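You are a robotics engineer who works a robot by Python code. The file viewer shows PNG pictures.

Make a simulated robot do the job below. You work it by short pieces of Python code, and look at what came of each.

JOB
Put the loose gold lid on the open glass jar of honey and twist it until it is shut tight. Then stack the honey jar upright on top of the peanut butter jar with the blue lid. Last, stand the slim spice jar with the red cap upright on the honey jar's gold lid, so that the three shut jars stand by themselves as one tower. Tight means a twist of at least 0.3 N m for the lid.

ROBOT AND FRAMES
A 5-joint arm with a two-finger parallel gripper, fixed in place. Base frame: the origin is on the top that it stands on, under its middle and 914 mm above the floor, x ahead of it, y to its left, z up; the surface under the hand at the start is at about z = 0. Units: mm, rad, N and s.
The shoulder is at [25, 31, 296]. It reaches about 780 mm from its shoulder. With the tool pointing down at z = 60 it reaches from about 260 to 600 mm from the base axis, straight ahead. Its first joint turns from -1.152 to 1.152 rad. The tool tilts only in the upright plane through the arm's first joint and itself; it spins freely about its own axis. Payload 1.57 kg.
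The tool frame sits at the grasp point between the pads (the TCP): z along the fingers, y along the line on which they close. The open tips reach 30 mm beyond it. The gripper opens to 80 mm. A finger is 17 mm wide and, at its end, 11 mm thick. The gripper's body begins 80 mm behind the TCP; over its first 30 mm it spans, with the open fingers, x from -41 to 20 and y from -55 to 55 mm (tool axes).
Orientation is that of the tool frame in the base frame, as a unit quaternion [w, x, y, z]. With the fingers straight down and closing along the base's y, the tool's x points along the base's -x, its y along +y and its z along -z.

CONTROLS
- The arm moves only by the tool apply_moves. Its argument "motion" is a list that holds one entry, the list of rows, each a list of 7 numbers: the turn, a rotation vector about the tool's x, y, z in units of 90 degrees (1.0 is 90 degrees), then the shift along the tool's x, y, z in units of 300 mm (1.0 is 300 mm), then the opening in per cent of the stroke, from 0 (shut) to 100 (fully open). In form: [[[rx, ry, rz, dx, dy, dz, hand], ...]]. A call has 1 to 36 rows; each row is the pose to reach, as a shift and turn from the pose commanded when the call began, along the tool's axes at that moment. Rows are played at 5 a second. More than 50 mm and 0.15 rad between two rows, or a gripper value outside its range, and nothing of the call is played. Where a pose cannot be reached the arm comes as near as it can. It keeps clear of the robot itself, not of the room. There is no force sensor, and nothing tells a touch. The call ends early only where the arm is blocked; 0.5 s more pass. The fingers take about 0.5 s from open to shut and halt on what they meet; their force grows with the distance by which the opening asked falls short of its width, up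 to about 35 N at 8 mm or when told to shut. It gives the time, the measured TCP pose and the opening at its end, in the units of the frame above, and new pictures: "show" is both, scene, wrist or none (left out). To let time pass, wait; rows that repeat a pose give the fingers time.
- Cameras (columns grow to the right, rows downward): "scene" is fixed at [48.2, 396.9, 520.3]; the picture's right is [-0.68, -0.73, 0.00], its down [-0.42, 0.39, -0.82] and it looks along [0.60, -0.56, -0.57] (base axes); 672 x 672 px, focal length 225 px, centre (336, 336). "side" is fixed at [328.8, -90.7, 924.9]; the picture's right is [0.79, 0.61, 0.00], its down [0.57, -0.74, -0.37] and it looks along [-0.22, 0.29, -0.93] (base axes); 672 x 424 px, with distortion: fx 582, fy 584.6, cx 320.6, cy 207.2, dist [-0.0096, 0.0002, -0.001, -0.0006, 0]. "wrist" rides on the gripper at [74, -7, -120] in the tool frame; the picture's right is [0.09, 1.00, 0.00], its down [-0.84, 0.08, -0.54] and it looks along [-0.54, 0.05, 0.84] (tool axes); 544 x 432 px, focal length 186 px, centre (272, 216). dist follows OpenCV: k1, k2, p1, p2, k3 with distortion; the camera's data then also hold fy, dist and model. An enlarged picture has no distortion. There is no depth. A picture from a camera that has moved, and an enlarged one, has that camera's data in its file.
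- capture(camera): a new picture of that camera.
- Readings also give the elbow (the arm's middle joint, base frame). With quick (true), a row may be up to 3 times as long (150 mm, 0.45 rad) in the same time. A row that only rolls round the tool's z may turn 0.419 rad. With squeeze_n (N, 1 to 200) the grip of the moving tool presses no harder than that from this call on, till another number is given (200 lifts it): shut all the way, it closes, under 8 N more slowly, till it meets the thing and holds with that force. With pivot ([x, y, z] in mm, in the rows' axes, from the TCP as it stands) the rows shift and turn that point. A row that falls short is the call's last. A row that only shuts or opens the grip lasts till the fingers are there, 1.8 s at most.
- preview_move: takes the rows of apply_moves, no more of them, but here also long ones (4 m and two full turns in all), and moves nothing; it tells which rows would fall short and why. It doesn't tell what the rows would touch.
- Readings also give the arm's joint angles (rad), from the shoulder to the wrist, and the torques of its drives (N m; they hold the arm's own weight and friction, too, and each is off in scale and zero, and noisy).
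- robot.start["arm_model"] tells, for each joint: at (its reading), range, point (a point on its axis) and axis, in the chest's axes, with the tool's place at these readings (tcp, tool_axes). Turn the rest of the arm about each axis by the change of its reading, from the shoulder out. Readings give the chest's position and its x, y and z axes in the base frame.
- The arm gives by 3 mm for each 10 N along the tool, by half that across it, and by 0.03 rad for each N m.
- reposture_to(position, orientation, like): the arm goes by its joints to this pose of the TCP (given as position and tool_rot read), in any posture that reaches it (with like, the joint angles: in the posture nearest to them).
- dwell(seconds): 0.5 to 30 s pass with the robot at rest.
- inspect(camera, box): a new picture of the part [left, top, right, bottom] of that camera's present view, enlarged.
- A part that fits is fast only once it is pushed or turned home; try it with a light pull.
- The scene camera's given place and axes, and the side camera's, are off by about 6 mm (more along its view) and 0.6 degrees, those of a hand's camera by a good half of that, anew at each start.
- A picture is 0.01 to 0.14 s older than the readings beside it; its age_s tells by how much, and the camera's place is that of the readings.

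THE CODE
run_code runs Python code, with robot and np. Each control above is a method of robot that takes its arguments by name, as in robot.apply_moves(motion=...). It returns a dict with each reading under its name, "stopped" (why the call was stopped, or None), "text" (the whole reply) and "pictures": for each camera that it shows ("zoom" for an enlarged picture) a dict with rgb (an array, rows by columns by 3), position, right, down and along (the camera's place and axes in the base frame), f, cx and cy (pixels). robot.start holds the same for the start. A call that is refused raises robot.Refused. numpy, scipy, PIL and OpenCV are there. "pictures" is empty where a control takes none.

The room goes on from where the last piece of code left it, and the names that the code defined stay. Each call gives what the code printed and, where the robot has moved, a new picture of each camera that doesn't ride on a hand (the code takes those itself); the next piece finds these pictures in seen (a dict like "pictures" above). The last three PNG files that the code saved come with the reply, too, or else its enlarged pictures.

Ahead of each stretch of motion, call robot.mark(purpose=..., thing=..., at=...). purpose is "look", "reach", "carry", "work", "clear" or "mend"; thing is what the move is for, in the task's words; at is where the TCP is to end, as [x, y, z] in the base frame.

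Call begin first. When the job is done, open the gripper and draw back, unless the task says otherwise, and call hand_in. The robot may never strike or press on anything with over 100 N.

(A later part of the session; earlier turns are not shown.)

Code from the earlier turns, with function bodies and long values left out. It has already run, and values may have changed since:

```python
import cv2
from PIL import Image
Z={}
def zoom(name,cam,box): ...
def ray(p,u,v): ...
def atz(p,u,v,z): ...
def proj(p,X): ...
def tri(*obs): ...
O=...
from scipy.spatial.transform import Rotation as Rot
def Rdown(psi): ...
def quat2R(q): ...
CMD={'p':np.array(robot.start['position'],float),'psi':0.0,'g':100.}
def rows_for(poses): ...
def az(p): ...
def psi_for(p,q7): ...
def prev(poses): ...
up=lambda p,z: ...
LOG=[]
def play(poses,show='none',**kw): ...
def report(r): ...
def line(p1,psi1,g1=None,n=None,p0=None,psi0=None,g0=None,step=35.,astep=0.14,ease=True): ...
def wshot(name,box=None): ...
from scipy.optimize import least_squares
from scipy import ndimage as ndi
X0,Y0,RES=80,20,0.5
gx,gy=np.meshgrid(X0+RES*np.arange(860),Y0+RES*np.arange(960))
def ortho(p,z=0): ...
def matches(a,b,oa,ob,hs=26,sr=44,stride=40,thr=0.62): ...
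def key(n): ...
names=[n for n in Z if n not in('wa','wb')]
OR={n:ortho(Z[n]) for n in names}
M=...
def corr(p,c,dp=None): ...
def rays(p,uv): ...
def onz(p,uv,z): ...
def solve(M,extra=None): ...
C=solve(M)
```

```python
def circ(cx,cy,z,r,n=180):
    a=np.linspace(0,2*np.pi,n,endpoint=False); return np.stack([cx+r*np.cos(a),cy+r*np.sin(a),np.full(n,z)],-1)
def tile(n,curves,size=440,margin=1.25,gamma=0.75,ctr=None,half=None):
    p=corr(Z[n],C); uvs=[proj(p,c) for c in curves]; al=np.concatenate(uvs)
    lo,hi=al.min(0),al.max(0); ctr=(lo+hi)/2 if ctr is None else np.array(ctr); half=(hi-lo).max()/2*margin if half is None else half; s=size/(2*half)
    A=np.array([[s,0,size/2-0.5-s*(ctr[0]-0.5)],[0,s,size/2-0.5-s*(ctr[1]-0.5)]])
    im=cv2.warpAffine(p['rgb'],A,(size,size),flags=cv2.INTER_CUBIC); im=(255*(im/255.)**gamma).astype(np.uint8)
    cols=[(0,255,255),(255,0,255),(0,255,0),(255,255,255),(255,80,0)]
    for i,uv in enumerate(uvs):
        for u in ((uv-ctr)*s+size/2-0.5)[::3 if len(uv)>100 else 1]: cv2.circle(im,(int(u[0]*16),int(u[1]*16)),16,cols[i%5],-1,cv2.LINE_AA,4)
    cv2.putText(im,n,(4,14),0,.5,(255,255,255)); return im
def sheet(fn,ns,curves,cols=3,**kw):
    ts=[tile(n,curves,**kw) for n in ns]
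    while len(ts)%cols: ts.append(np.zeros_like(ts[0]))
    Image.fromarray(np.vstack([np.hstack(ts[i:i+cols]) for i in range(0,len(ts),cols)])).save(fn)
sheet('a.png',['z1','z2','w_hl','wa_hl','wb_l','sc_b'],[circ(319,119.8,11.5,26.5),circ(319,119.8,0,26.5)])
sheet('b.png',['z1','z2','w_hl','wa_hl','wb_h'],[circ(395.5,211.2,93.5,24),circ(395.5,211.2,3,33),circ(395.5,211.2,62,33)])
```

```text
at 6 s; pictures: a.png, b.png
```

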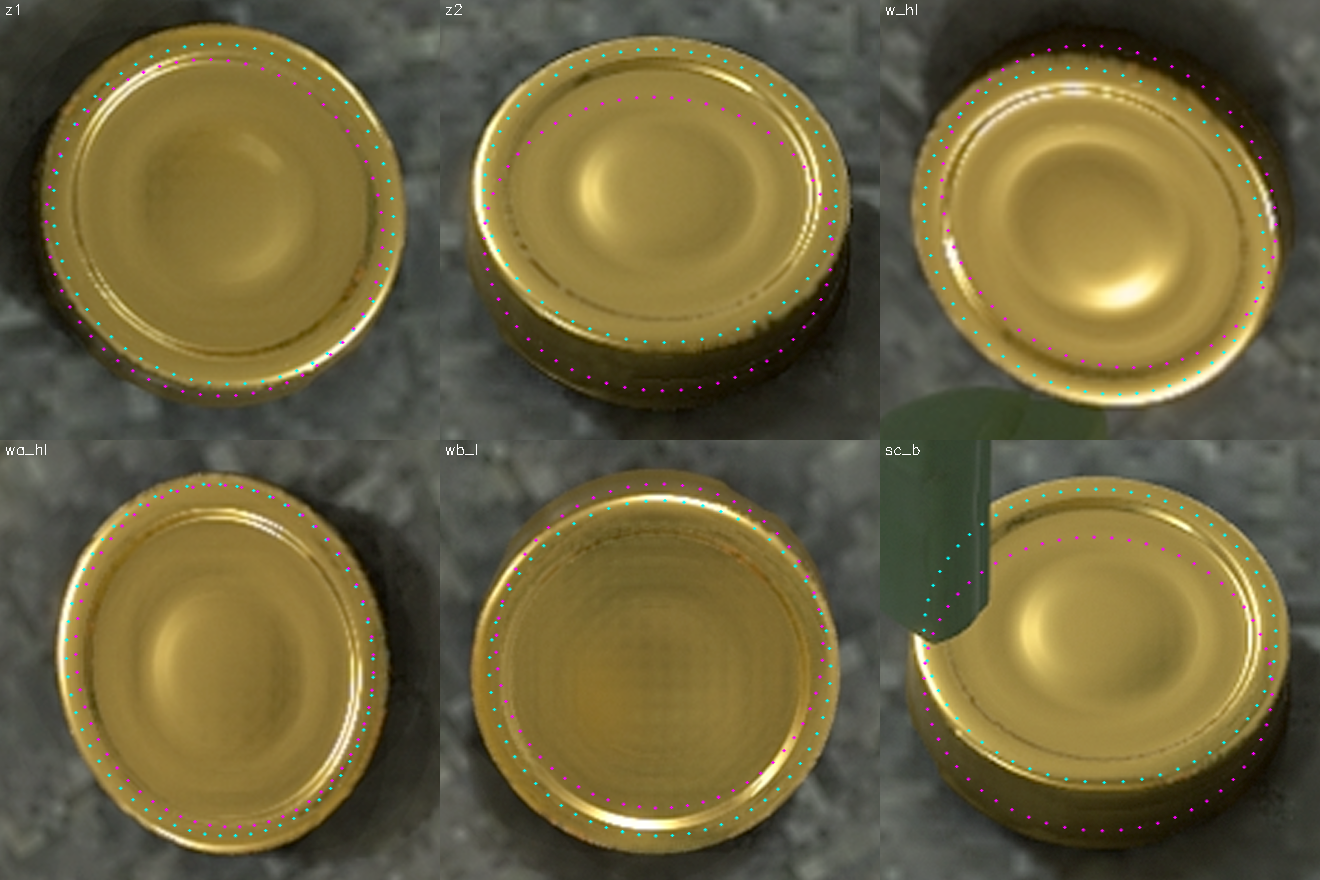

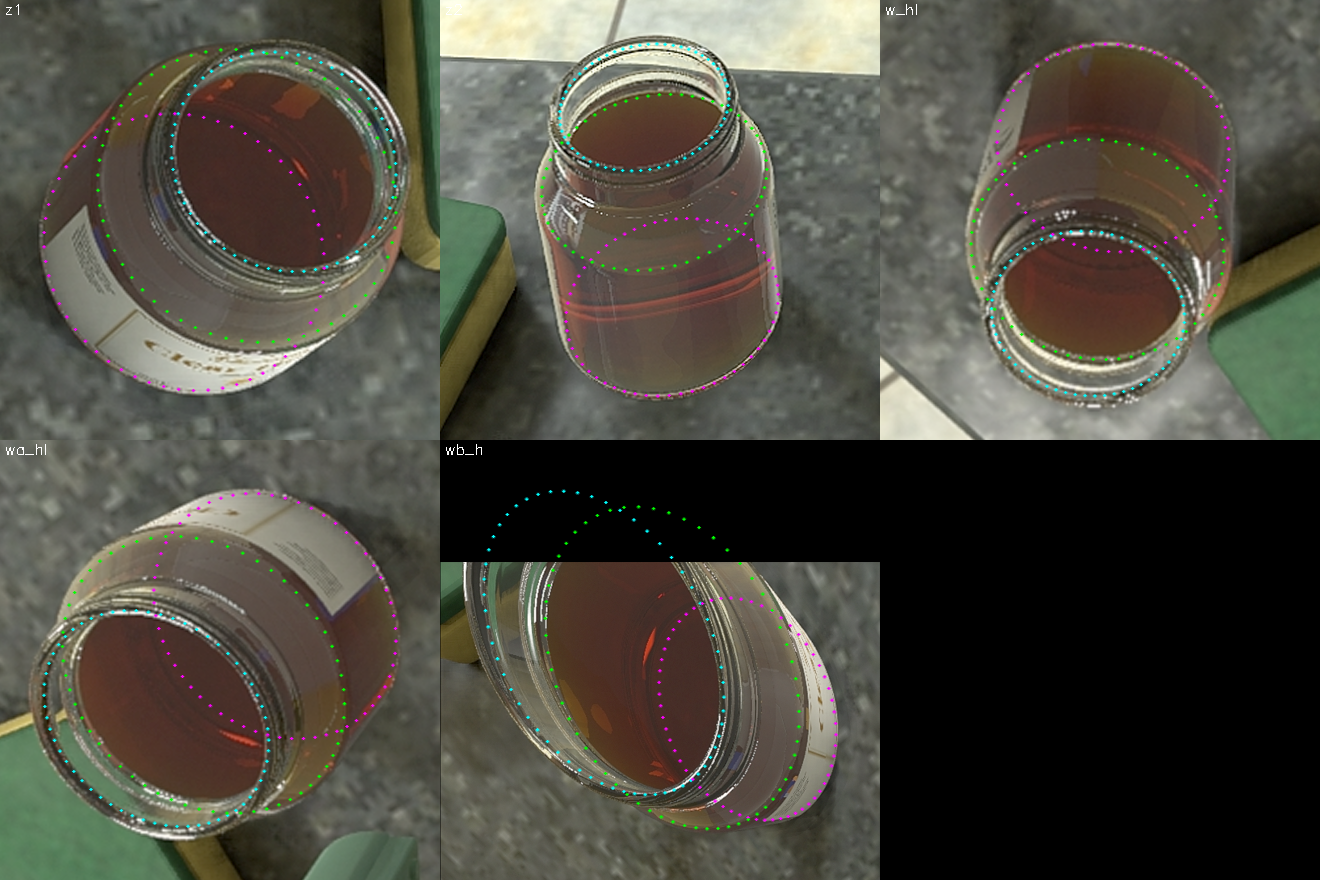

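```python
def seg(a,b,n=12): return np.linspace(a,b,n)
def finger_curves(r,w=None):
    R=quat2R(r['tool_rot']);t=np.array(r['position']);w=r['gripper_width'] if w is None else w; cs=[]
    for s in(-1,1):
        y0,y1=s*w/2,s*(w/2+11)
        c=np.vstack([seg([-8.5,y0,30],[8.5,y0,30]),seg([-8.5,y0,30],[-8.5,y0,0]),seg([8.5,y0,30],[8.5,y0,0]),seg([-8.5,y1,30],[8.5,y1,30]),seg([8.5,y0,30],[8.5,y1,30],5),seg([-8.5,y0,30],[-8.5,y1,30],5)])
        cs.append(c@R.T+t)
    return cs
sheet('a.png',['wb_l','sc_b'],finger_curves(LOG[-1]),cols=2,size=700,margin=1.1)
sheet('b.png',['z1','z2','w_hl','wa_hl','wb_l','sc_b'],[circ(318.9,119.8,12,28.5),circ(318.9,119.8,0,28.7)])
sheet('c.png',['z1','z2','w_hl','wa_hl','wb_h'],[circ(395.7,211.2,94.5,26.3),circ(395.7,211.2,6,34.5),circ(395.7,211.2,62,34.5)])
```

```text
at 6 s; pictures: a.png, b.png, c.png
```

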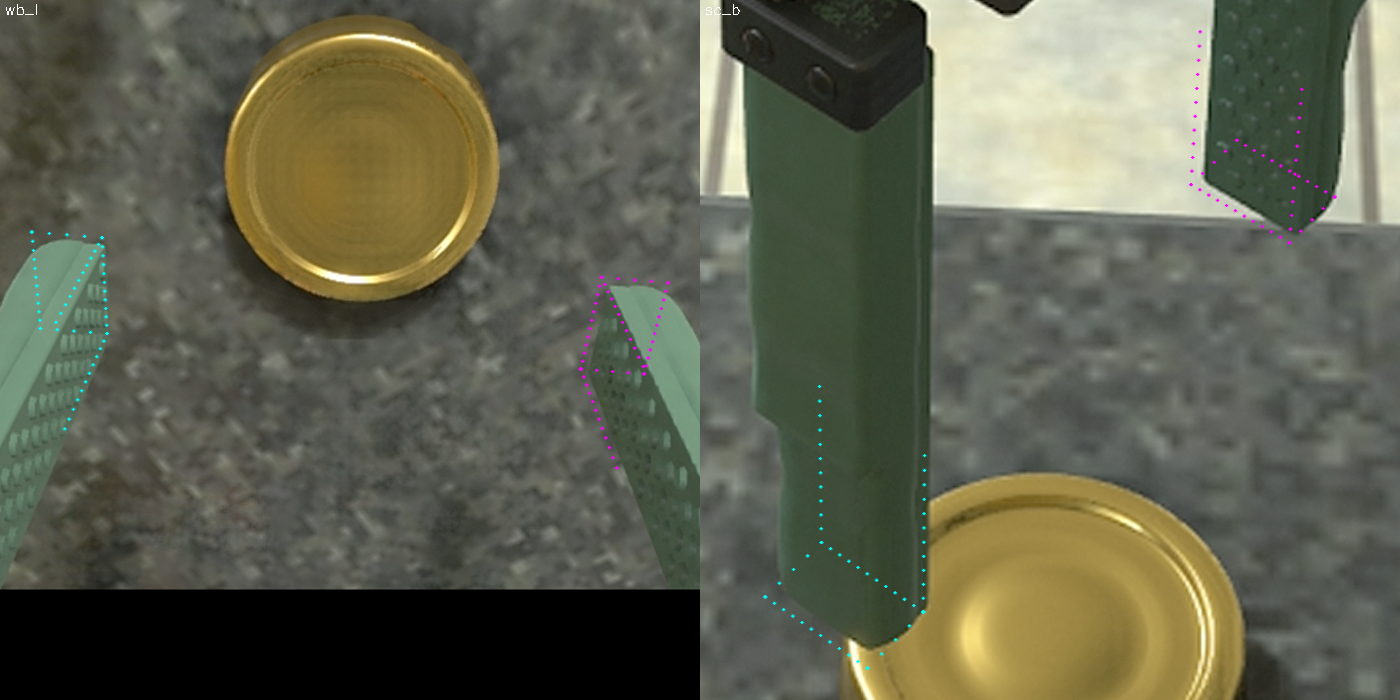

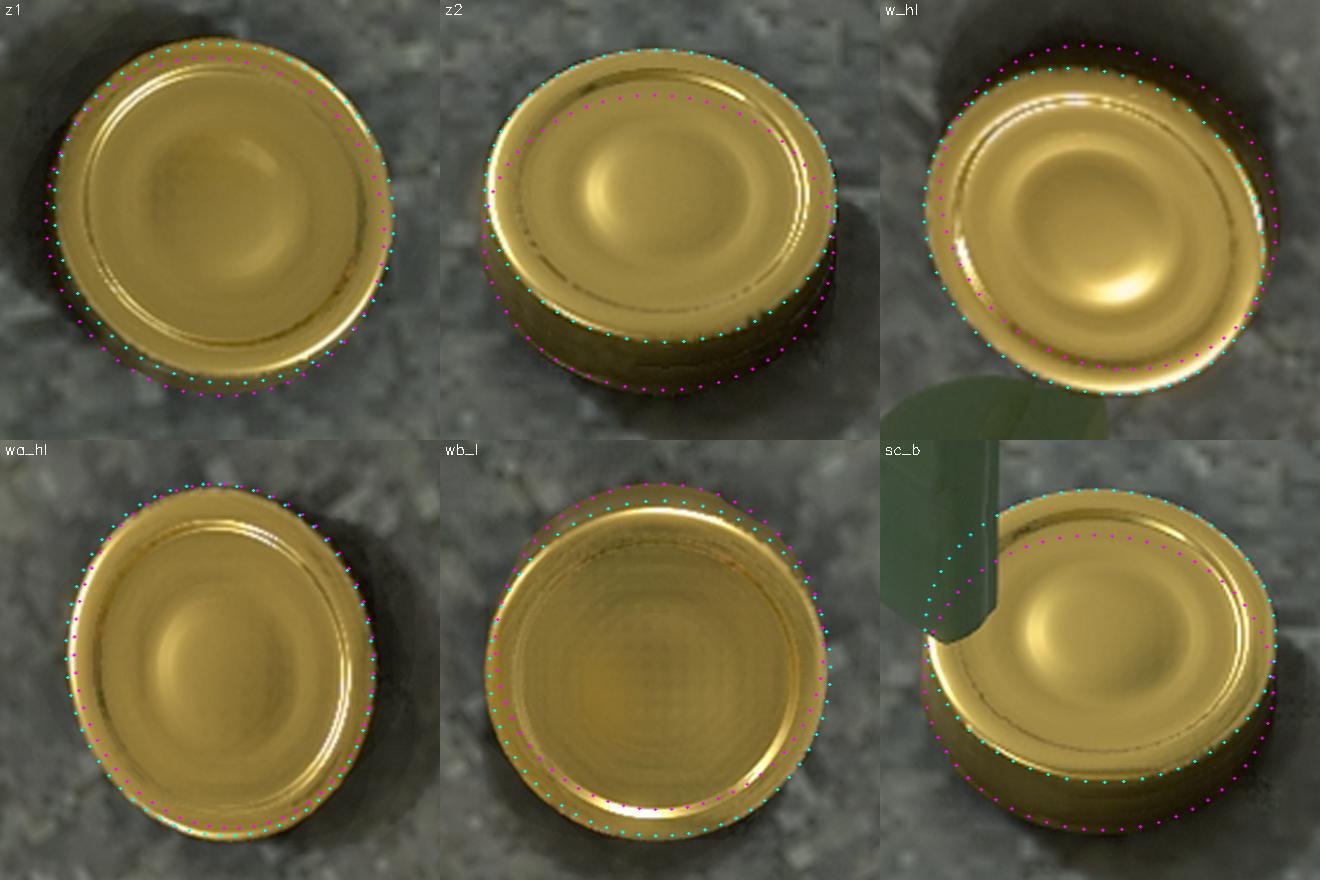

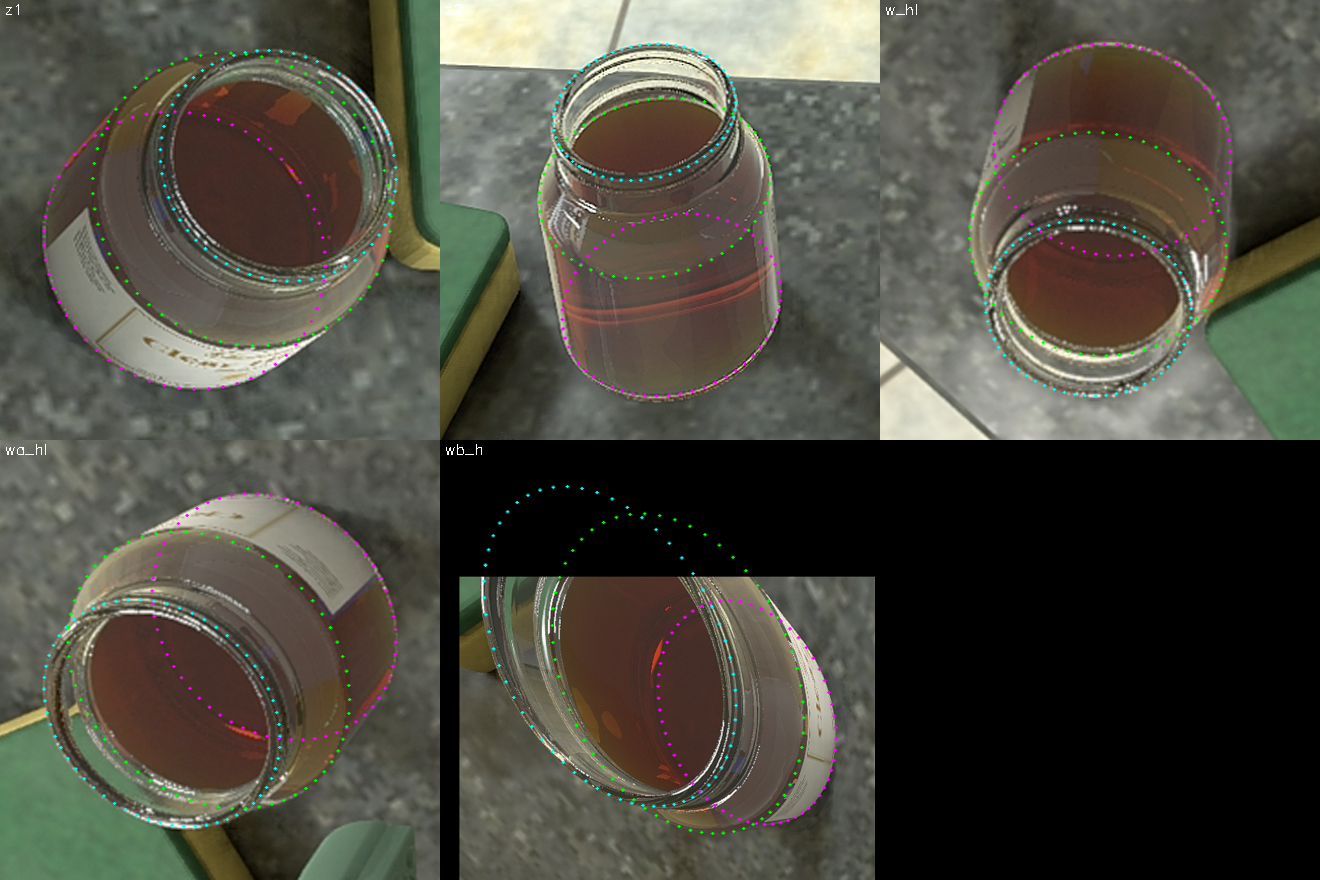

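```python
wshot('wb_fl',[185,168,255,224]); wshot('wb_fr',[285,174,355,230])
for n in ['wb_fl','wb_fr']:
    im=Z[n]['rgb']; im=cv2.resize(im,None,fx=2,fy=2,interpolation=cv2.INTER_CUBIC); im=(255*(im/255.)**0.7).astype(np.uint8); Image.fromarray(im).save(n+'.png')
```

```text
wb_fl (432, 544, 3) 1432.2 673.1 370.3
wb_fr (432, 544, 3) 1432.2 -98.3 324.0
at 6 s; pictures: wb_fl.png, wb_fr.png
```

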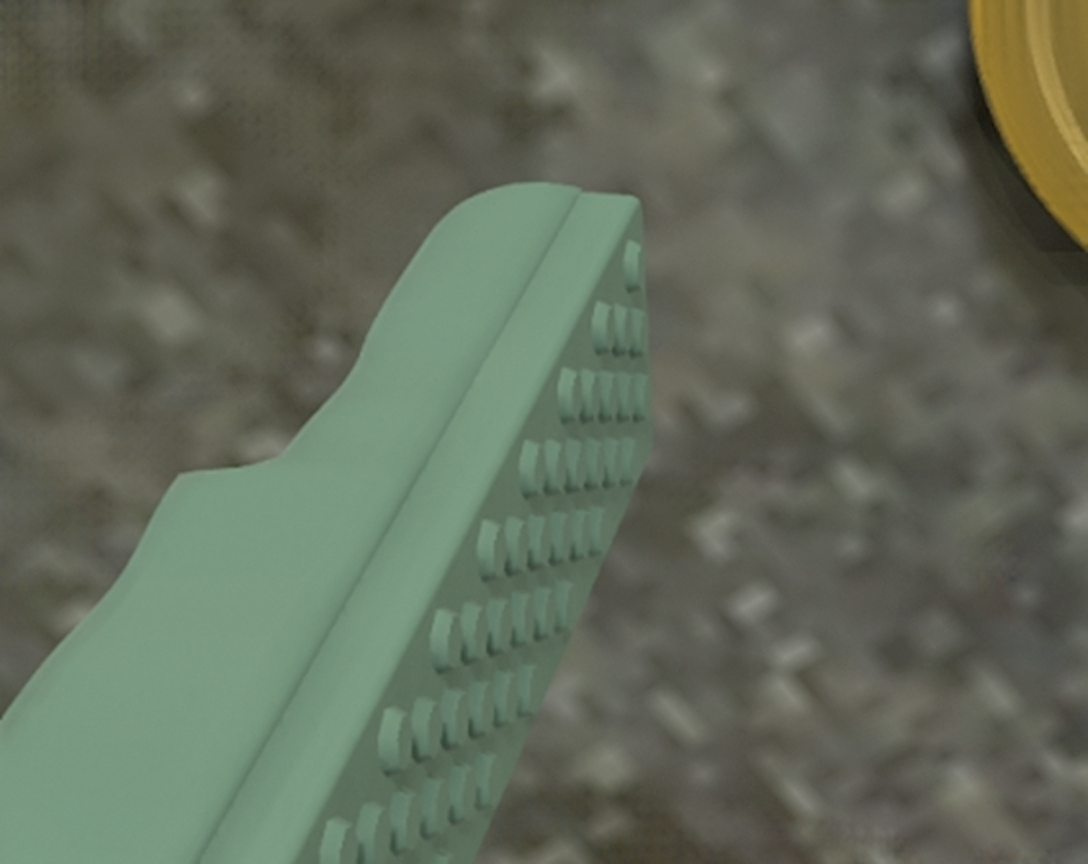

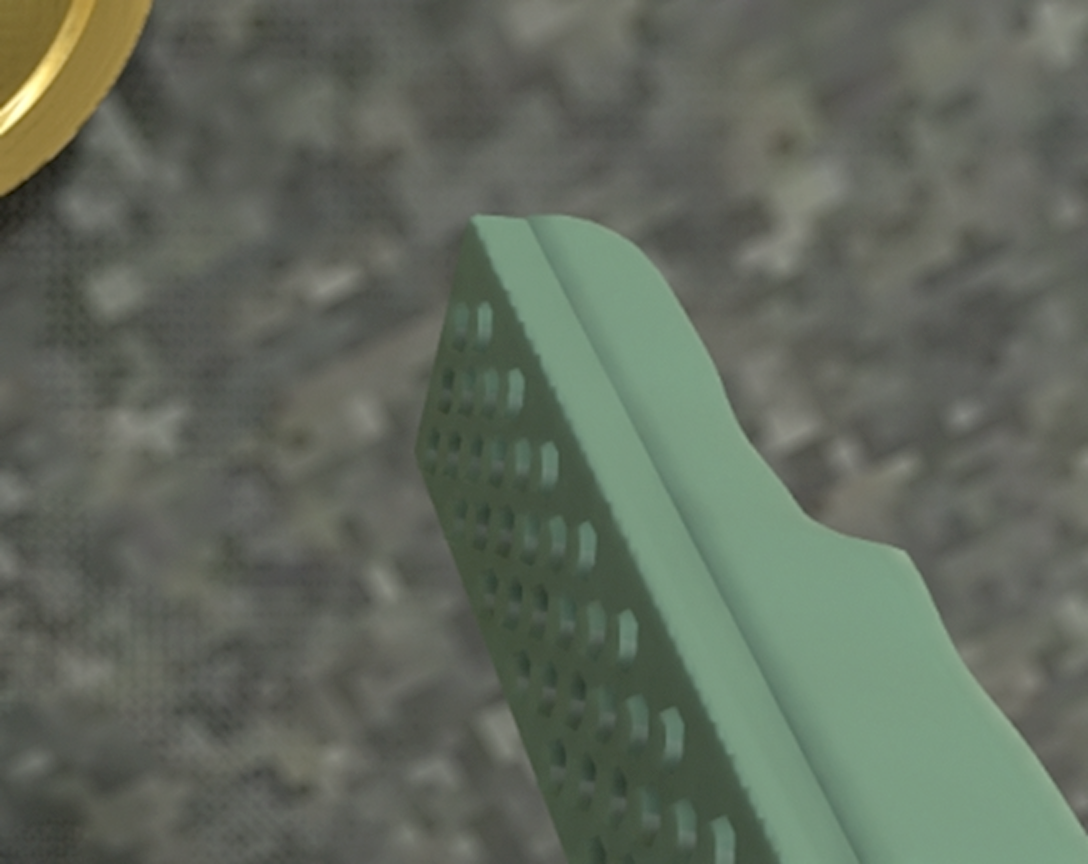

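```python
FO=[('wb_fl',641/2,196/2),('wb_fl',652/2,455/2),('wb_fr',473/2,214/2),('wb_fr',414/2,453/2)]
def tool_pt(n,u,v,c,z):
    p=Z[n]; q=corr(p,{'wrist':c['wrist']}); o=p['R'].T@(q['position']-p['tcp']); d=p['R'].T@ray(q,u,v); return o+d*(z-o[2])/d[2]
for zz in (30,29.5,29): print(zz,[tool_pt(*o,C,zz) for o in FO])
def extra(c):
    P_=np.array([tool_pt(*o,c,29.7) for o in FO])
    r=[P_[:,0].mean()/0.25,P_[:,1].mean()/0.15,(P_[:2,0].mean()-P_[2:,0].mean())/0.3,(P_[2:,1].mean()-P_[:2,1].mean()-81)/0.8]
    for k,o in O.items():
        X,res=tri(*[(corr(Z[n],c),u,v) for n,u,v in o]); r+=list(np.array(res)/1.0)
    return np.array(r)
C=solve(M,extra)
print([tool_pt(*o,C,29.7) for o in FO])
for k,o in O.items():
    X,res=tri(*[(corr(Z[n],C),u,v) for n,u,v in o]); print(k,X,np.array(res))
```

```text
30 [array([  7.03, -39.89,  30.  ]), array([ -9.97, -40.01,  30.  ]), array([ 6.97, 41.61, 30.  ]), array([-9.43, 41.39, 30.  ])]
29.5 [array([  7.25, -39.78,  29.5 ]), array([ -9.7, -39.9,  29.5]), array([ 7.18, 41.46, 29.5 ]), array([-9.16, 41.24, 29.5 ])]
29 [array([  7.46, -39.66,  29.  ]), array([ -9.43, -39.79,  29.  ]), array([ 7.4 , 41.31, 29.  ]), array([-8.89, 41.1 , 29.  ])]
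rms mm 0.21000729620023584
scene [-0.15 -5.15 -9.13] [-11.03   4.78   8.21] +- [1.1  1.05 1.36]
side [ 0.07  3.79 -9.13] [-2.44 -7.18 -2.28] +- [1.37 1.24 2.37]
wrist [ 1.47 -0.48 -2.87] [-5.17 -0.9   5.91] +- [0.58 0.39 1.07]
(np.float64(192.3), np.float64(243.8), np.float64(419.1)) [ 0.39  0.14 -0.07] [0.36 0.82 2.39] +- [0.7  0.6  0.62]
(np.float64(277.3), np.float64(163.7), np.float64(255.6)) [-0.54  0.6   0.44] [ 3.26  0.6  -1.85] +- [0.54 0.69 0.46]
(np.float64(315.1), np.float64(121.8), np.float64(99.2)) [ 0.09 -1.03  0.23] [ 0.07 -0.65 -0.09] +- [0.58 0.76 0.6 ]
zt -0.7608425016777797
[array([  8.16, -40.19,  29.7 ]), array([ -8.67, -40.31,  29.7 ]), array([ 8.09, 40.47, 29.7 ]), array([-8.14, 40.25, 29.7 ])]
lid [319.17 119.72  10.51] [1.15 0.64 0.77 1.19 1.13 0.42]
honey [395.6  211.04  92.55] [1.01 0.27 0.42 1.13]
pb [145.18 137.88 108.11] [1.39 0.3  0.67 1.61]
sp [229.39 372.18 100.48] [0.11 0.39 0.7  0.45]
at 6 s; pictures: none, as the robot has not moved
```

```python
L=np.array([319.1,119.8,0]);H=np.array([395.7,211.1,0]);P=np.array([145.2,137.9,0]);S=np.array([229.4,372.3,0])
OFF=np.array([1.3,-0.1,-0.4])
robot.mark(purpose='reach',thing='gold lid',at=[319,120,32])
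r=play(line(up(L,32)-OFF,CMD['psi'],88,n=5))
p=wshot('wc_l',[195,140,350,263]); zoom('sc_c','scene',[310,375,370,435]); Z['sc_c']['cam']='scene'
sheet('a.png',['wc_l','sc_c'],finger_curves(r)+[circ(319.1,119.8,11.5,28.5)],cols=2,size=660,margin=1.1)
```

```text
t 7.9 pos [319.9, 119.4, 34.3] cmd [317.8 119.9  32.4] rot err(base,mrad) [0.   0.   3.32] w 70.0 
   q [-0.358, 0.508, 0.0, 2.178, 0.0, 0.454, -2.934] tau [-0.27, -5.51, 0.12, -1.84, 0.0, -0.03, -0.06]
wc_l (432, 544, 3) 651.6 270.2 266.9
sc_c (672, 672, 3) 2522.2 291.2 -436.8
at 8 s; pictures: scene, side, wc_l.png, sc_c.png, a.png
```

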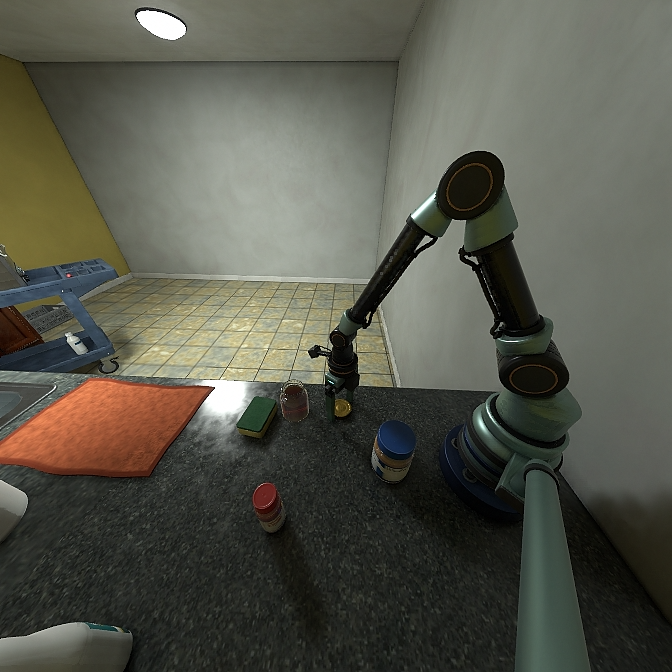

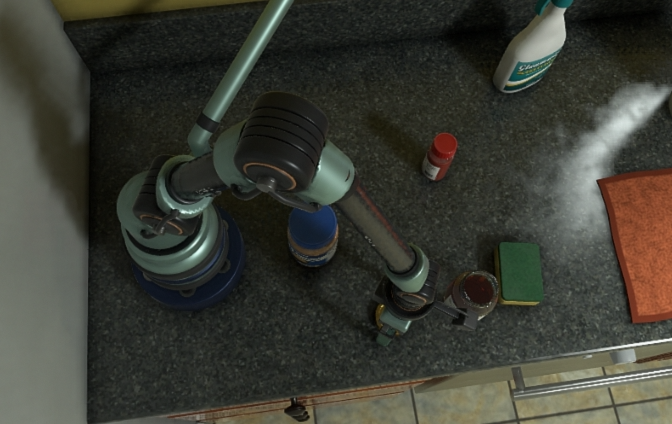

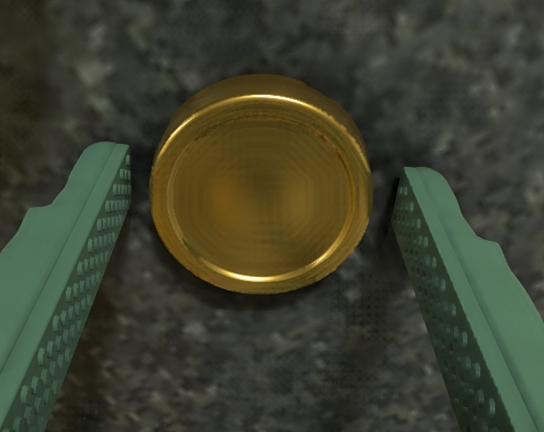

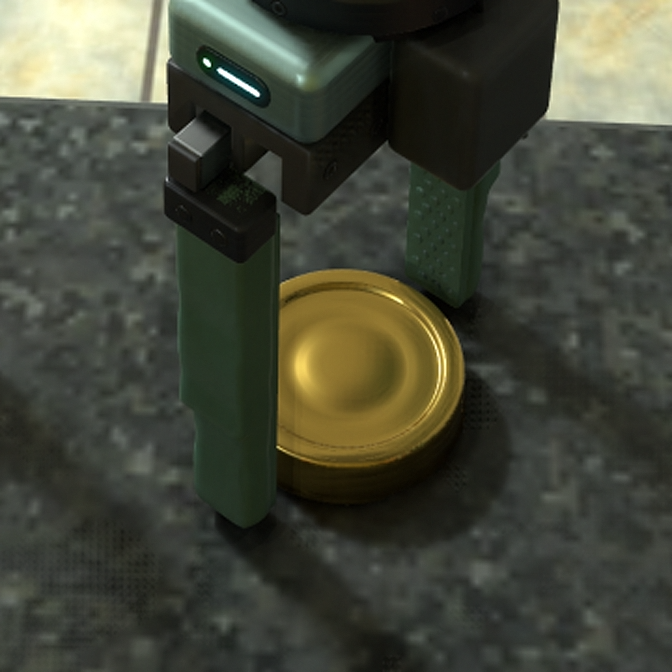

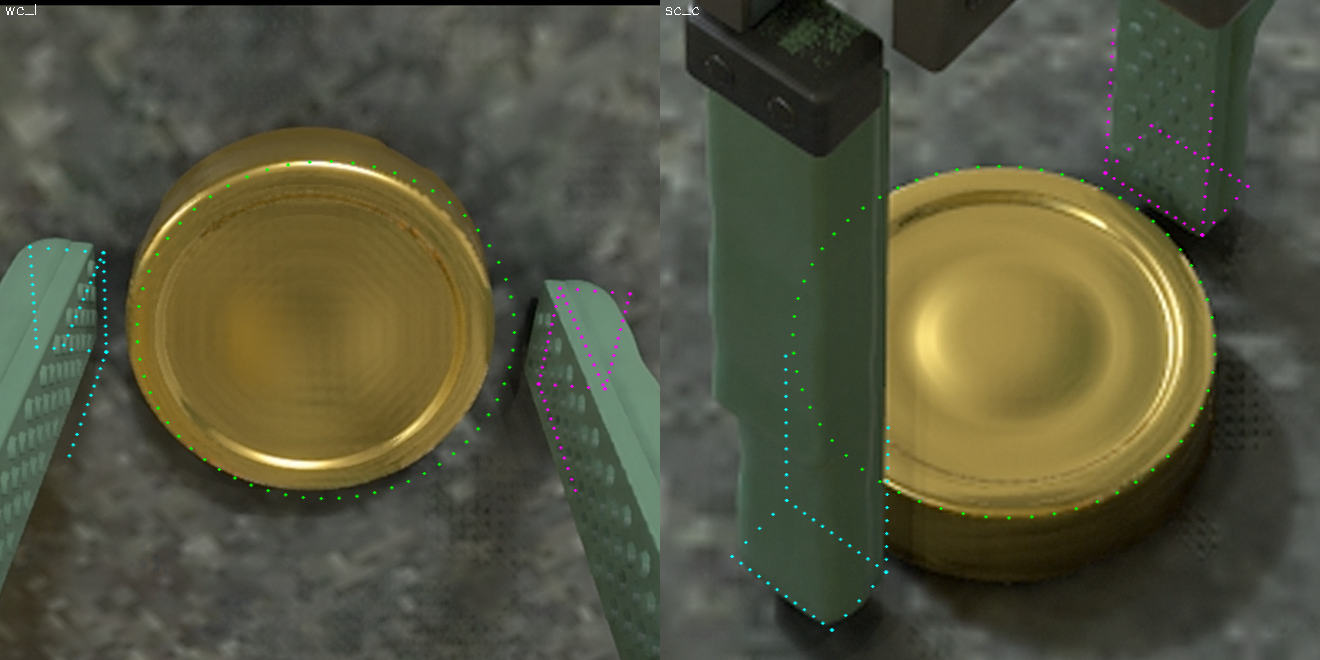

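```python
def camR(p): return np.stack([p['right'],p['down'],p['along']],1)
for n in ['w_hl','wa','wa_hl','wb','wb_l','wb_fl','wc_l']:
    p=Z[n]; print(n,p['position'],p['R'].T@(p['position']-p['tcp']),(p['R'].T@camR(p)).ravel().round(4).tolist())
r=robot.capture(camera='wrist'); print(r['text'],r.keys())
```

```text
w_hl [120.5 237.4 539.5] [  71.8   -6.4 -120.4] [0.0913, -0.8359, -0.5413, 0.9958, 0.0769, 0.0491, 0.0006, -0.5434, 0.8395]
wa [297.2  92.4 376.9] [  73.67   -6.58 -121.34] [0.093, -0.8383, -0.5373, 0.9956, 0.0779, 0.0508, -0.0008, -0.5397, 0.8419]
wa_hl [297.2  92.4 376.9] [  73.67   -6.58 -121.34] [0.093, -0.8383, -0.5373, 0.9956, 0.0779, 0.0508, -0.0008, -0.5397, 0.8419]
wb [387.2 138.1 222.6] [  73.71   -5.08 -123.42] [0.0923, -0.8356, -0.5417, 0.9957, 0.0788, 0.0483, 0.0024, -0.5438, 0.8393]
wb_l [387.2 138.1 222.6] [  73.71   -5.08 -123.42] [0.0923, -0.8356, -0.5417, 0.9957, 0.0788, 0.0483, 0.0024, -0.5438, 0.8393]
wb_fl [387.2 138.1 222.6] [  73.71   -5.08 -123.42] [0.0923, -0.8356, -0.5417, 0.9957, 0.0788, 0.0483, 0.0024, -0.5438, 0.8393]
wc_l [391.3 137.5 153.4] [  73.3    -7.21 -119.1 ] [0.0915, -0.8367, -0.54, 0.9958, 0.0774, 0.0488, 0.001, -0.5421, 0.8403]
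taken dict_keys(['stopped', 'text', 'taken', 'pictures'])
at 8 s; pictures: none, as the robot has not moved
```

```python
Rtc=Rot.from_matrix(np.array([Z[n]['R'].T@camR(Z[n]) for n in ['w_hl','wa','wb','wc_l']])).mean().as_matrix()
TC=np.array([73.6,-6.7,-120.5])
def fixw(p):
    p.setdefault('read',p['tcp'].copy()); p['R']=camR(p)@Rtc.T; U,_,Vt=np.linalg.svd(p['R']); p['R']=U@Vt; p['tcp']=(p['position']-p['R']@TC).round(1); return p
_w=wshot
def wshot(name,box=None):
    p=_w(name,box); p['cmd']=CMD['p'].copy(); p['psi']=CMD['psi']; return fixw(p)
_z=zoom
def zoom(name,cam,box):
    p=_z(name,cam,box); p['cam']=cam; return p
for n,p in Z.items():
    if p['cam']=='wrist': fixw(p)
wshot('wc_t',[130,20,410,242])
def add_matches(new,against):
    global M
    for a in new:
        OR[a]=ortho(Z[a])
        for b in against:
            if key(a)==key(b): continue
            m=matches(a,b,OR[a],OR[b],stride=30)
            if len(m)>=3:
                d=np.array([x[4][:2] for x in m]); md=np.median(d,0); m=[x for x in m if np.linalg.norm(x[4][:2]-md)<5]
                if len(m)>=3: M+=m; print(a,b,len(m),end='; ')
    print()
add_matches(['wc_t','wc_l'],['z1','z2','w_hl','wa_hl','wb_l','wb_t','sc_t1','si_t1'])
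C=solve(M,extra)
def truepose(n):
    p=Z[n]; d=C.get(tuple(p['tcp']),np.zeros(6)); return p['tcp']+d[:3],Rot.from_rotvec(d[3:]).as_matrix()@p['R']
for n in ['w_hl','wa','wb','wc_l']: print(n,'true',truepose(n)[0],'cam-derived',Z[n]['tcp'],'read',Z[n]['read'])
for k,o in O.items():
    X,res=tri(*[(corr(Z[n],C),u,v) for n,u,v in o]); print(k,X,np.array(res))
def tcirc(n,x,y,z,r):
    t,R=truepose(n); return circ(x,y,z,r)@R.T+t
def fing(n,w):
    t,R=truepose(n); return finger_curves({'tool_rot':np.roll(Rot.from_matrix(R).as_quat(),1),'position':t,'gripper_width':w})
t,R=truepose('wc_l'); print('lid in tool',R.T@(np.array([319.1,119.8,11.5])-t))
sheet('a.png',['wc_l','sc_c'],fing('wc_l',70.3)+[circ(319.1,119.8,11.5,28.5)],cols=2,size=660,margin=1.1)
```

```text
wc_t (432, 544, 3) 360.7 275.9 381.1
wc_t z1 21; wc_t z2 24; wc_t w_hl 17; wc_t wa_hl 23; wc_t wb_l 5; wc_t wb_t 30; wc_t sc_t1 13; wc_t si_t1 3; wc_l z2 3; wc_l wb_l 11; wc_l sc_t1 10; wc_l si_t1 10; 
rms mm 0.2650207870303319
scene [-1.02 -3.29 -5.87] [-11.12   4.86   5.56] +- [1.05 1.04 1.29]
side [-0.68  2.62 -4.1 ] [-2.36 -7.01 -4.88] +- [1.29 1.08 2.32]
wrist [ 1.47  0.96 -6.13] [-5.27 -0.78  7.27] +- [0.55 0.34 1.05]
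(np.float64(194.3), np.float64(244.1), np.float64(419.1)) [-0.38 -0.38  0.14] [0.02 1.19 1.09] +- [0.65 0.59 0.59]
(np.float64(277.0), np.float64(163.2), np.float64(256.2)) [ 0.31  0.66 -0.13] [ 3.41  0.3  -3.14] +- [0.46 0.6  0.48]
(np.float64(315.2), np.float64(120.3), np.float64(102.3)) [-0.21  0.27 -1.04] [ 0.13 -0.51 -1.36] +- [0.47 0.5  0.69]
(np.float64(319.5), np.float64(119.9), np.float64(32.9)) [ 0.34 -0.47  2.28] [-0.25 -0.13  1.69] +- [0.47 0.5  0.83]
zt 0.18906164920650553
w_hl true [193.92 243.72 419.24] cam-derived [194.3 244.1 419.1] read [192.3 243.8 419.1]
wa true [277.31 163.86 256.07] cam-derived [277.  163.2 256.2] read [277.3 163.7 255.6]
wb true [314.99 120.57 101.26] cam-derived [315.2 120.3 102.3] read [315.1 121.8  99.2]
wc_l true [319.84 119.43  35.18] cam-derived [319.5 119.9  32.9] read [319.9 119.4  34.3]
lid [318.76 119.59  11.51] [1.15 0.64 0.77 1.19 1.14 0.43]
honey [395.79 211.12  93.91] [1.   0.28 0.42 1.13]
pb [144.06 138.28 109.57] [1.39 0.29 0.65 1.63]
sp [229.26 373.43 101.9 ] [0.12 0.39 0.67 0.42]
lid in tool [-0.68 -0.47 23.68]
at 8 s; pictures: wc_t.png, a.png
```

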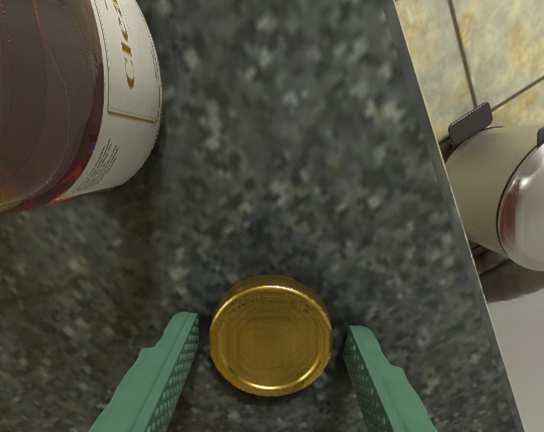

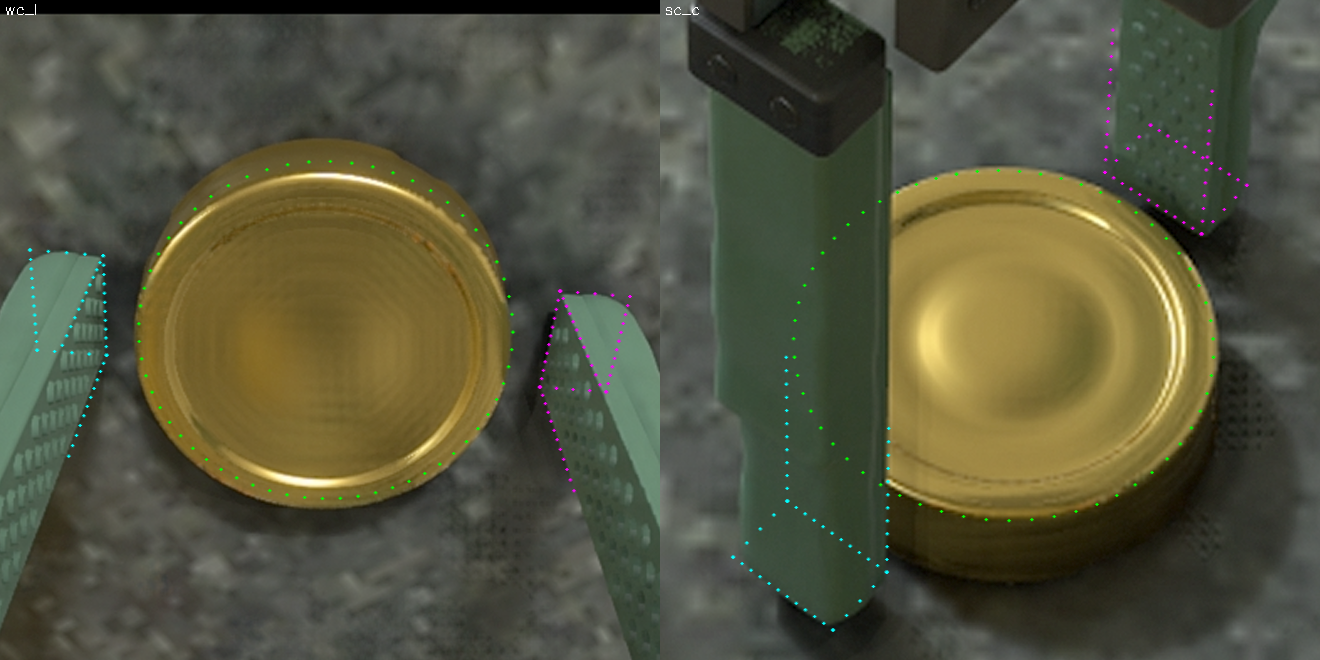

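```python
def gold_contour(n,seed):
    im=cv2.GaussianBlur(Z[n]['rgb'].astype(np.float32),(0,0),0.8); r_,g_,b_=im[...,0],im[...,1],im[...,2]
    m=((r_-b_)/(r_+g_+b_+12)>0.2)&(r_>g_)|((r_>200)&(g_>180)&(r_-b_>25))
    m=ndi.binary_fill_holes(ndi.binary_closing(m,iterations=2)); m=ndi.binary_opening(m,iterations=3)
    lab,_=ndi.label(m); m=lab==lab[int(seed[1]),int(seed[0])]
    c=max(cv2.findContours(m.astype(np.uint8),cv2.RETR_EXTERNAL,cv2.CHAIN_APPROX_NONE)[0],key=len)[:,0,:]+0.5
    d=c-c.mean(0); return (c+0.5*d/np.linalg.norm(d,axis=1)[:,None])[::4]
def sdist(pts,uv):
    a=np.linspace(0,2*np.pi,240,endpoint=False); N=np.stack([np.cos(a),np.sin(a)],1)
    return (pts@N.T-(uv@N.T).max(0)).max(1)
def lidmodel(r,h,f=1.5):
    return np.vstack([circ(0,0,0.3,r,120),circ(0,0,h-f,r,120),circ(0,0,h-0.3*f,r-0.3*f,120),circ(0,0,h,r-f,120)])
LC={n:gold_contour(n,(u,v)) for n,u,v in O['lid'][:5]+[('wc_l',262,195)]}
def f(x):
    X=lidmodel(x[2],x[3])+[x[0],x[1],0]; out=[]
    for n,c in LC.items():
        q=corr(Z[n],C); mm=np.linalg.norm(q['position']-L)/q['f']; out.append(sdist(c,proj(q,X))*mm)
    return out
s=least_squares(lambda x:np.concatenate(f(x)),[319,119.7,28.6,12.5],loss='cauchy',f_scale=0.3); print(s.x,[(n,round(np.median(abs(e)),2)) for n,e in zip(LC,f(s.x))])
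lr,lh=s.x[2:]
for n,c in LC.items():
    q=corr(Z[n],C); mm=np.linalg.norm(q['position']-L)/q['f']
    s2=least_squares(lambda x:sdist(c,proj(q,lidmodel(x[2],lh)+[x[0],x[1],0]))*mm,s.x[:3],loss='cauchy',f_scale=0.3); print(n,s2.x,np.median(abs(s2.fun)))
t,R=truepose('wc_l'); print('in tool',R.T@(np.r_[s2.x[:2],lh]-t))
sheet('a.png',list(LC),[circ(s.x[0],s.x[1],lh-.5,lr-.4),circ(s.x[0],s.x[1],0.3,lr)])
```

```text
[317.73 120.17  29.18  13.37] [('z1', np.float64(0.25)), ('z2', np.float64(0.34)), ('w_hl', np.float64(0.36)), ('wa_hl', np.float64(0.32)), ('wb_l', np.float64(0.32)), ('wc_l', np.float64(0.29))]
z1 [317.64 120.08  29.15] 0.22715830143377455
z2 [317.91 120.18  28.88] 0.19003048017786744
w_hl [317.76 119.86  29.08] 0.32739981510059474
wa_hl [317.47 120.18  29.18] 0.21062434822695592
wb_l [317.75 120.18  29.35] 0.290266096179434
wc_l [317.93 120.22  29.27] 0.2178478805621013
in tool [-1.77 -1.06 21.8 ]
at 8 s; pictures: a.png
```

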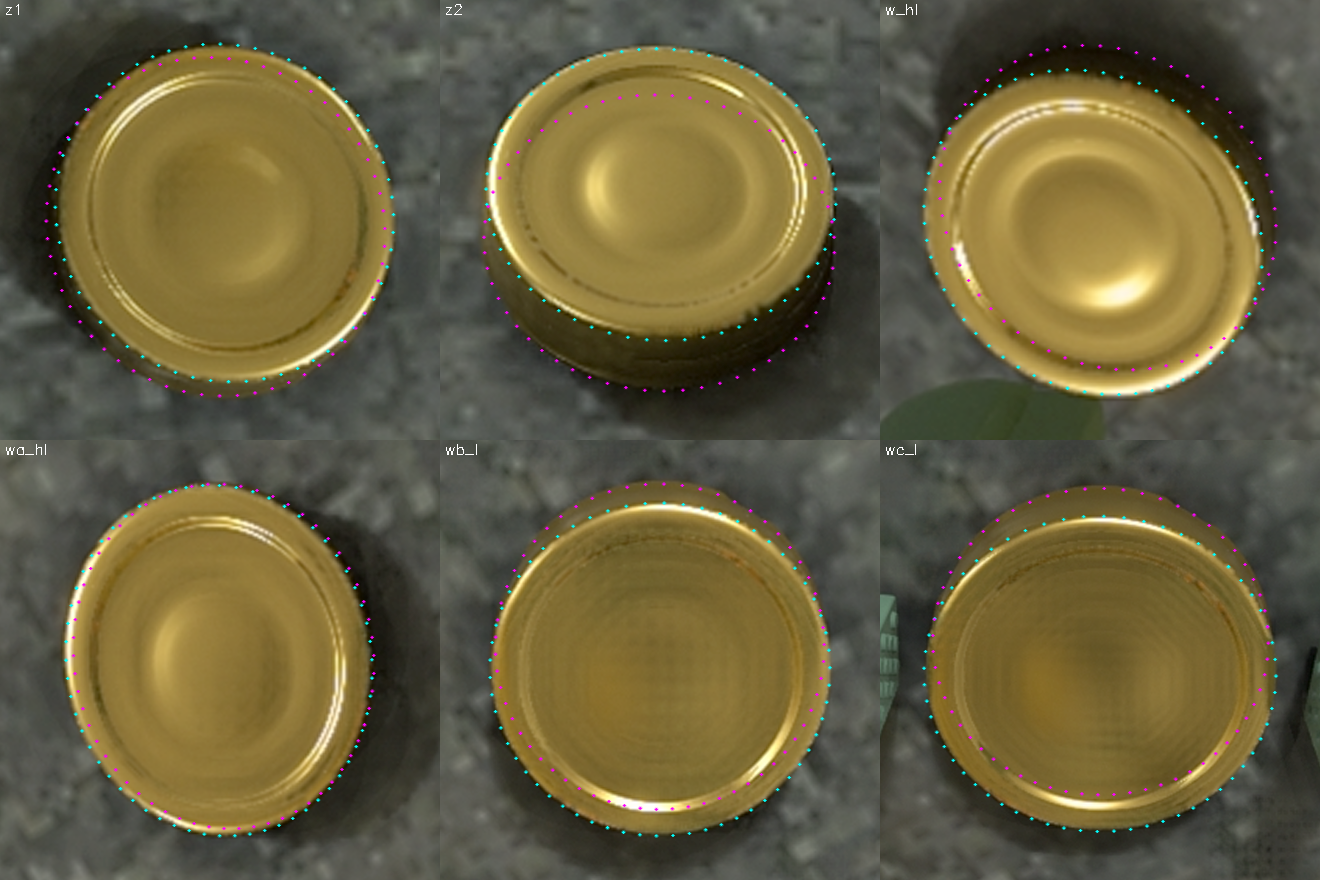

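```python
pg=CMD['p']+[-1.8,0.7,-2.4]
r=play([(pg,CMD['psi'],80),(pg,CMD['psi'],0)])
w=r['gripper_width']
assert 52<w<60
wshot('wd_l',[195,140,350,263]); wshot('wd_t',[130,20,410,242])
def spline(way,n,psi1,g,psi0=None,psi_win=(0,1)):
    from scipy.interpolate import BSpline
    way=np.array(way,float); k=min(3,len(way)-1)
    kn=np.r_[np.zeros(k),np.linspace(0,1,len(way)-k+1),np.ones(k)]
    d=BSpline(kn,way,k)(np.linspace(0,1,600)); s=np.r_[0,np.cumsum(np.linalg.norm(np.diff(d,axis=0),axis=1))]; s/=s[-1]
    wt=np.ones(n); wt[0]=wt[-1]=0.35; wt[1]=wt[-2]=0.75; u=np.cumsum(wt)/wt.sum()
    pts=np.stack([np.interp(u,s,d[:,i]) for i in range(3)],1); psi0=CMD['psi'] if psi0 is None else psi0
    v=np.clip((u-psi_win[0])/(psi_win[1]-psi_win[0]),0,1)
    gs=g if hasattr(g,'__len__') else [g]*n
    return [(pts[i],psi0+(psi1-psi0)*v[i],gs[i]) for i in range(n)]
OFF=np.array([1.6,-0.5,1.5])
goal=up(H,140)-OFF
path=spline([pg,up(pg,130),up(pg*0.9+goal*0.1,165),up(goal,165),goal],11,psi_for(H,-2.95),0,psi_win=(0.2,0.9))
for p,_,_ in path: print(p,round(np.linalg.norm(p[:2]-H[:2])))
robot.mark(purpose='carry',thing='gold lid',at=[396,211,121])
r=play(path)
wshot('we_l',[195,110,350,263]); wshot('we_t',[100,10,440,280]); zoom('sc_e','scene',[262,360,326,424]); zoom('si_e','side',[425,250,535,330])
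for n,f_ in zip(['we_l','sc_e','si_e'],'abc'): Image.fromarray(Z[n]['rgb']).save(f_+'.png')
```

```text
t 8.9 pos [316.4, 119.7, 33.0] cmd [316.  120.6  30. ] rot err(base,mrad) [0.   0.   3.32] w 58.4 
   q [-0.365, 0.508, 0.0, 2.183, 0.0, 0.449, -2.929] tau [-1.01, -5.31, 0.02, -0.87, -0.02, 0.04, -0.04]
wd_l (432, 544, 3) 651.6 270.2 266.9
wd_t (432, 544, 3) 360.7 275.9 381.1
[316.01 120.61  39.  ] 121
[316.14 120.76  58.27] 120
[316.66 121.37  83.96] 120
[318.08 123.03 109.56] 117
[322.03 127.63 134.46] 111
[333.23 140.68 152.73] 94
[349.31 159.41 159.59] 69
[365.98 178.84 161.45] 44
[382.49 198.08 157.8 ] 19
[392.61 209.86 147.08] 3
[394.1 211.6 138.5] 2
t 11.6 pos [396.5, 211.6, 137.3] cmd [394.1 211.6 138.5] rot err(base,mrad) [-0.59  3.96 -1.4 ] w 58.4 
   q [-0.492, 0.52, 0.0, 1.665, 0.0, 0.958, -2.946] tau [-0.3, -8.01, 0.15, -2.54, 0.02, -0.09, -0.02]
we_l (432, 544, 3) 524.2 270.6 299.3
we_t (432, 544, 3) 297.1 275.2 329.6
sc_e (672, 672, 3) 2364.6 777.0 -252.0
si_e (422, 672, 3) 3074.9 -508.3 -225.7
at 12 s; pictures: scene, side, a.png, b.png, c.png
```

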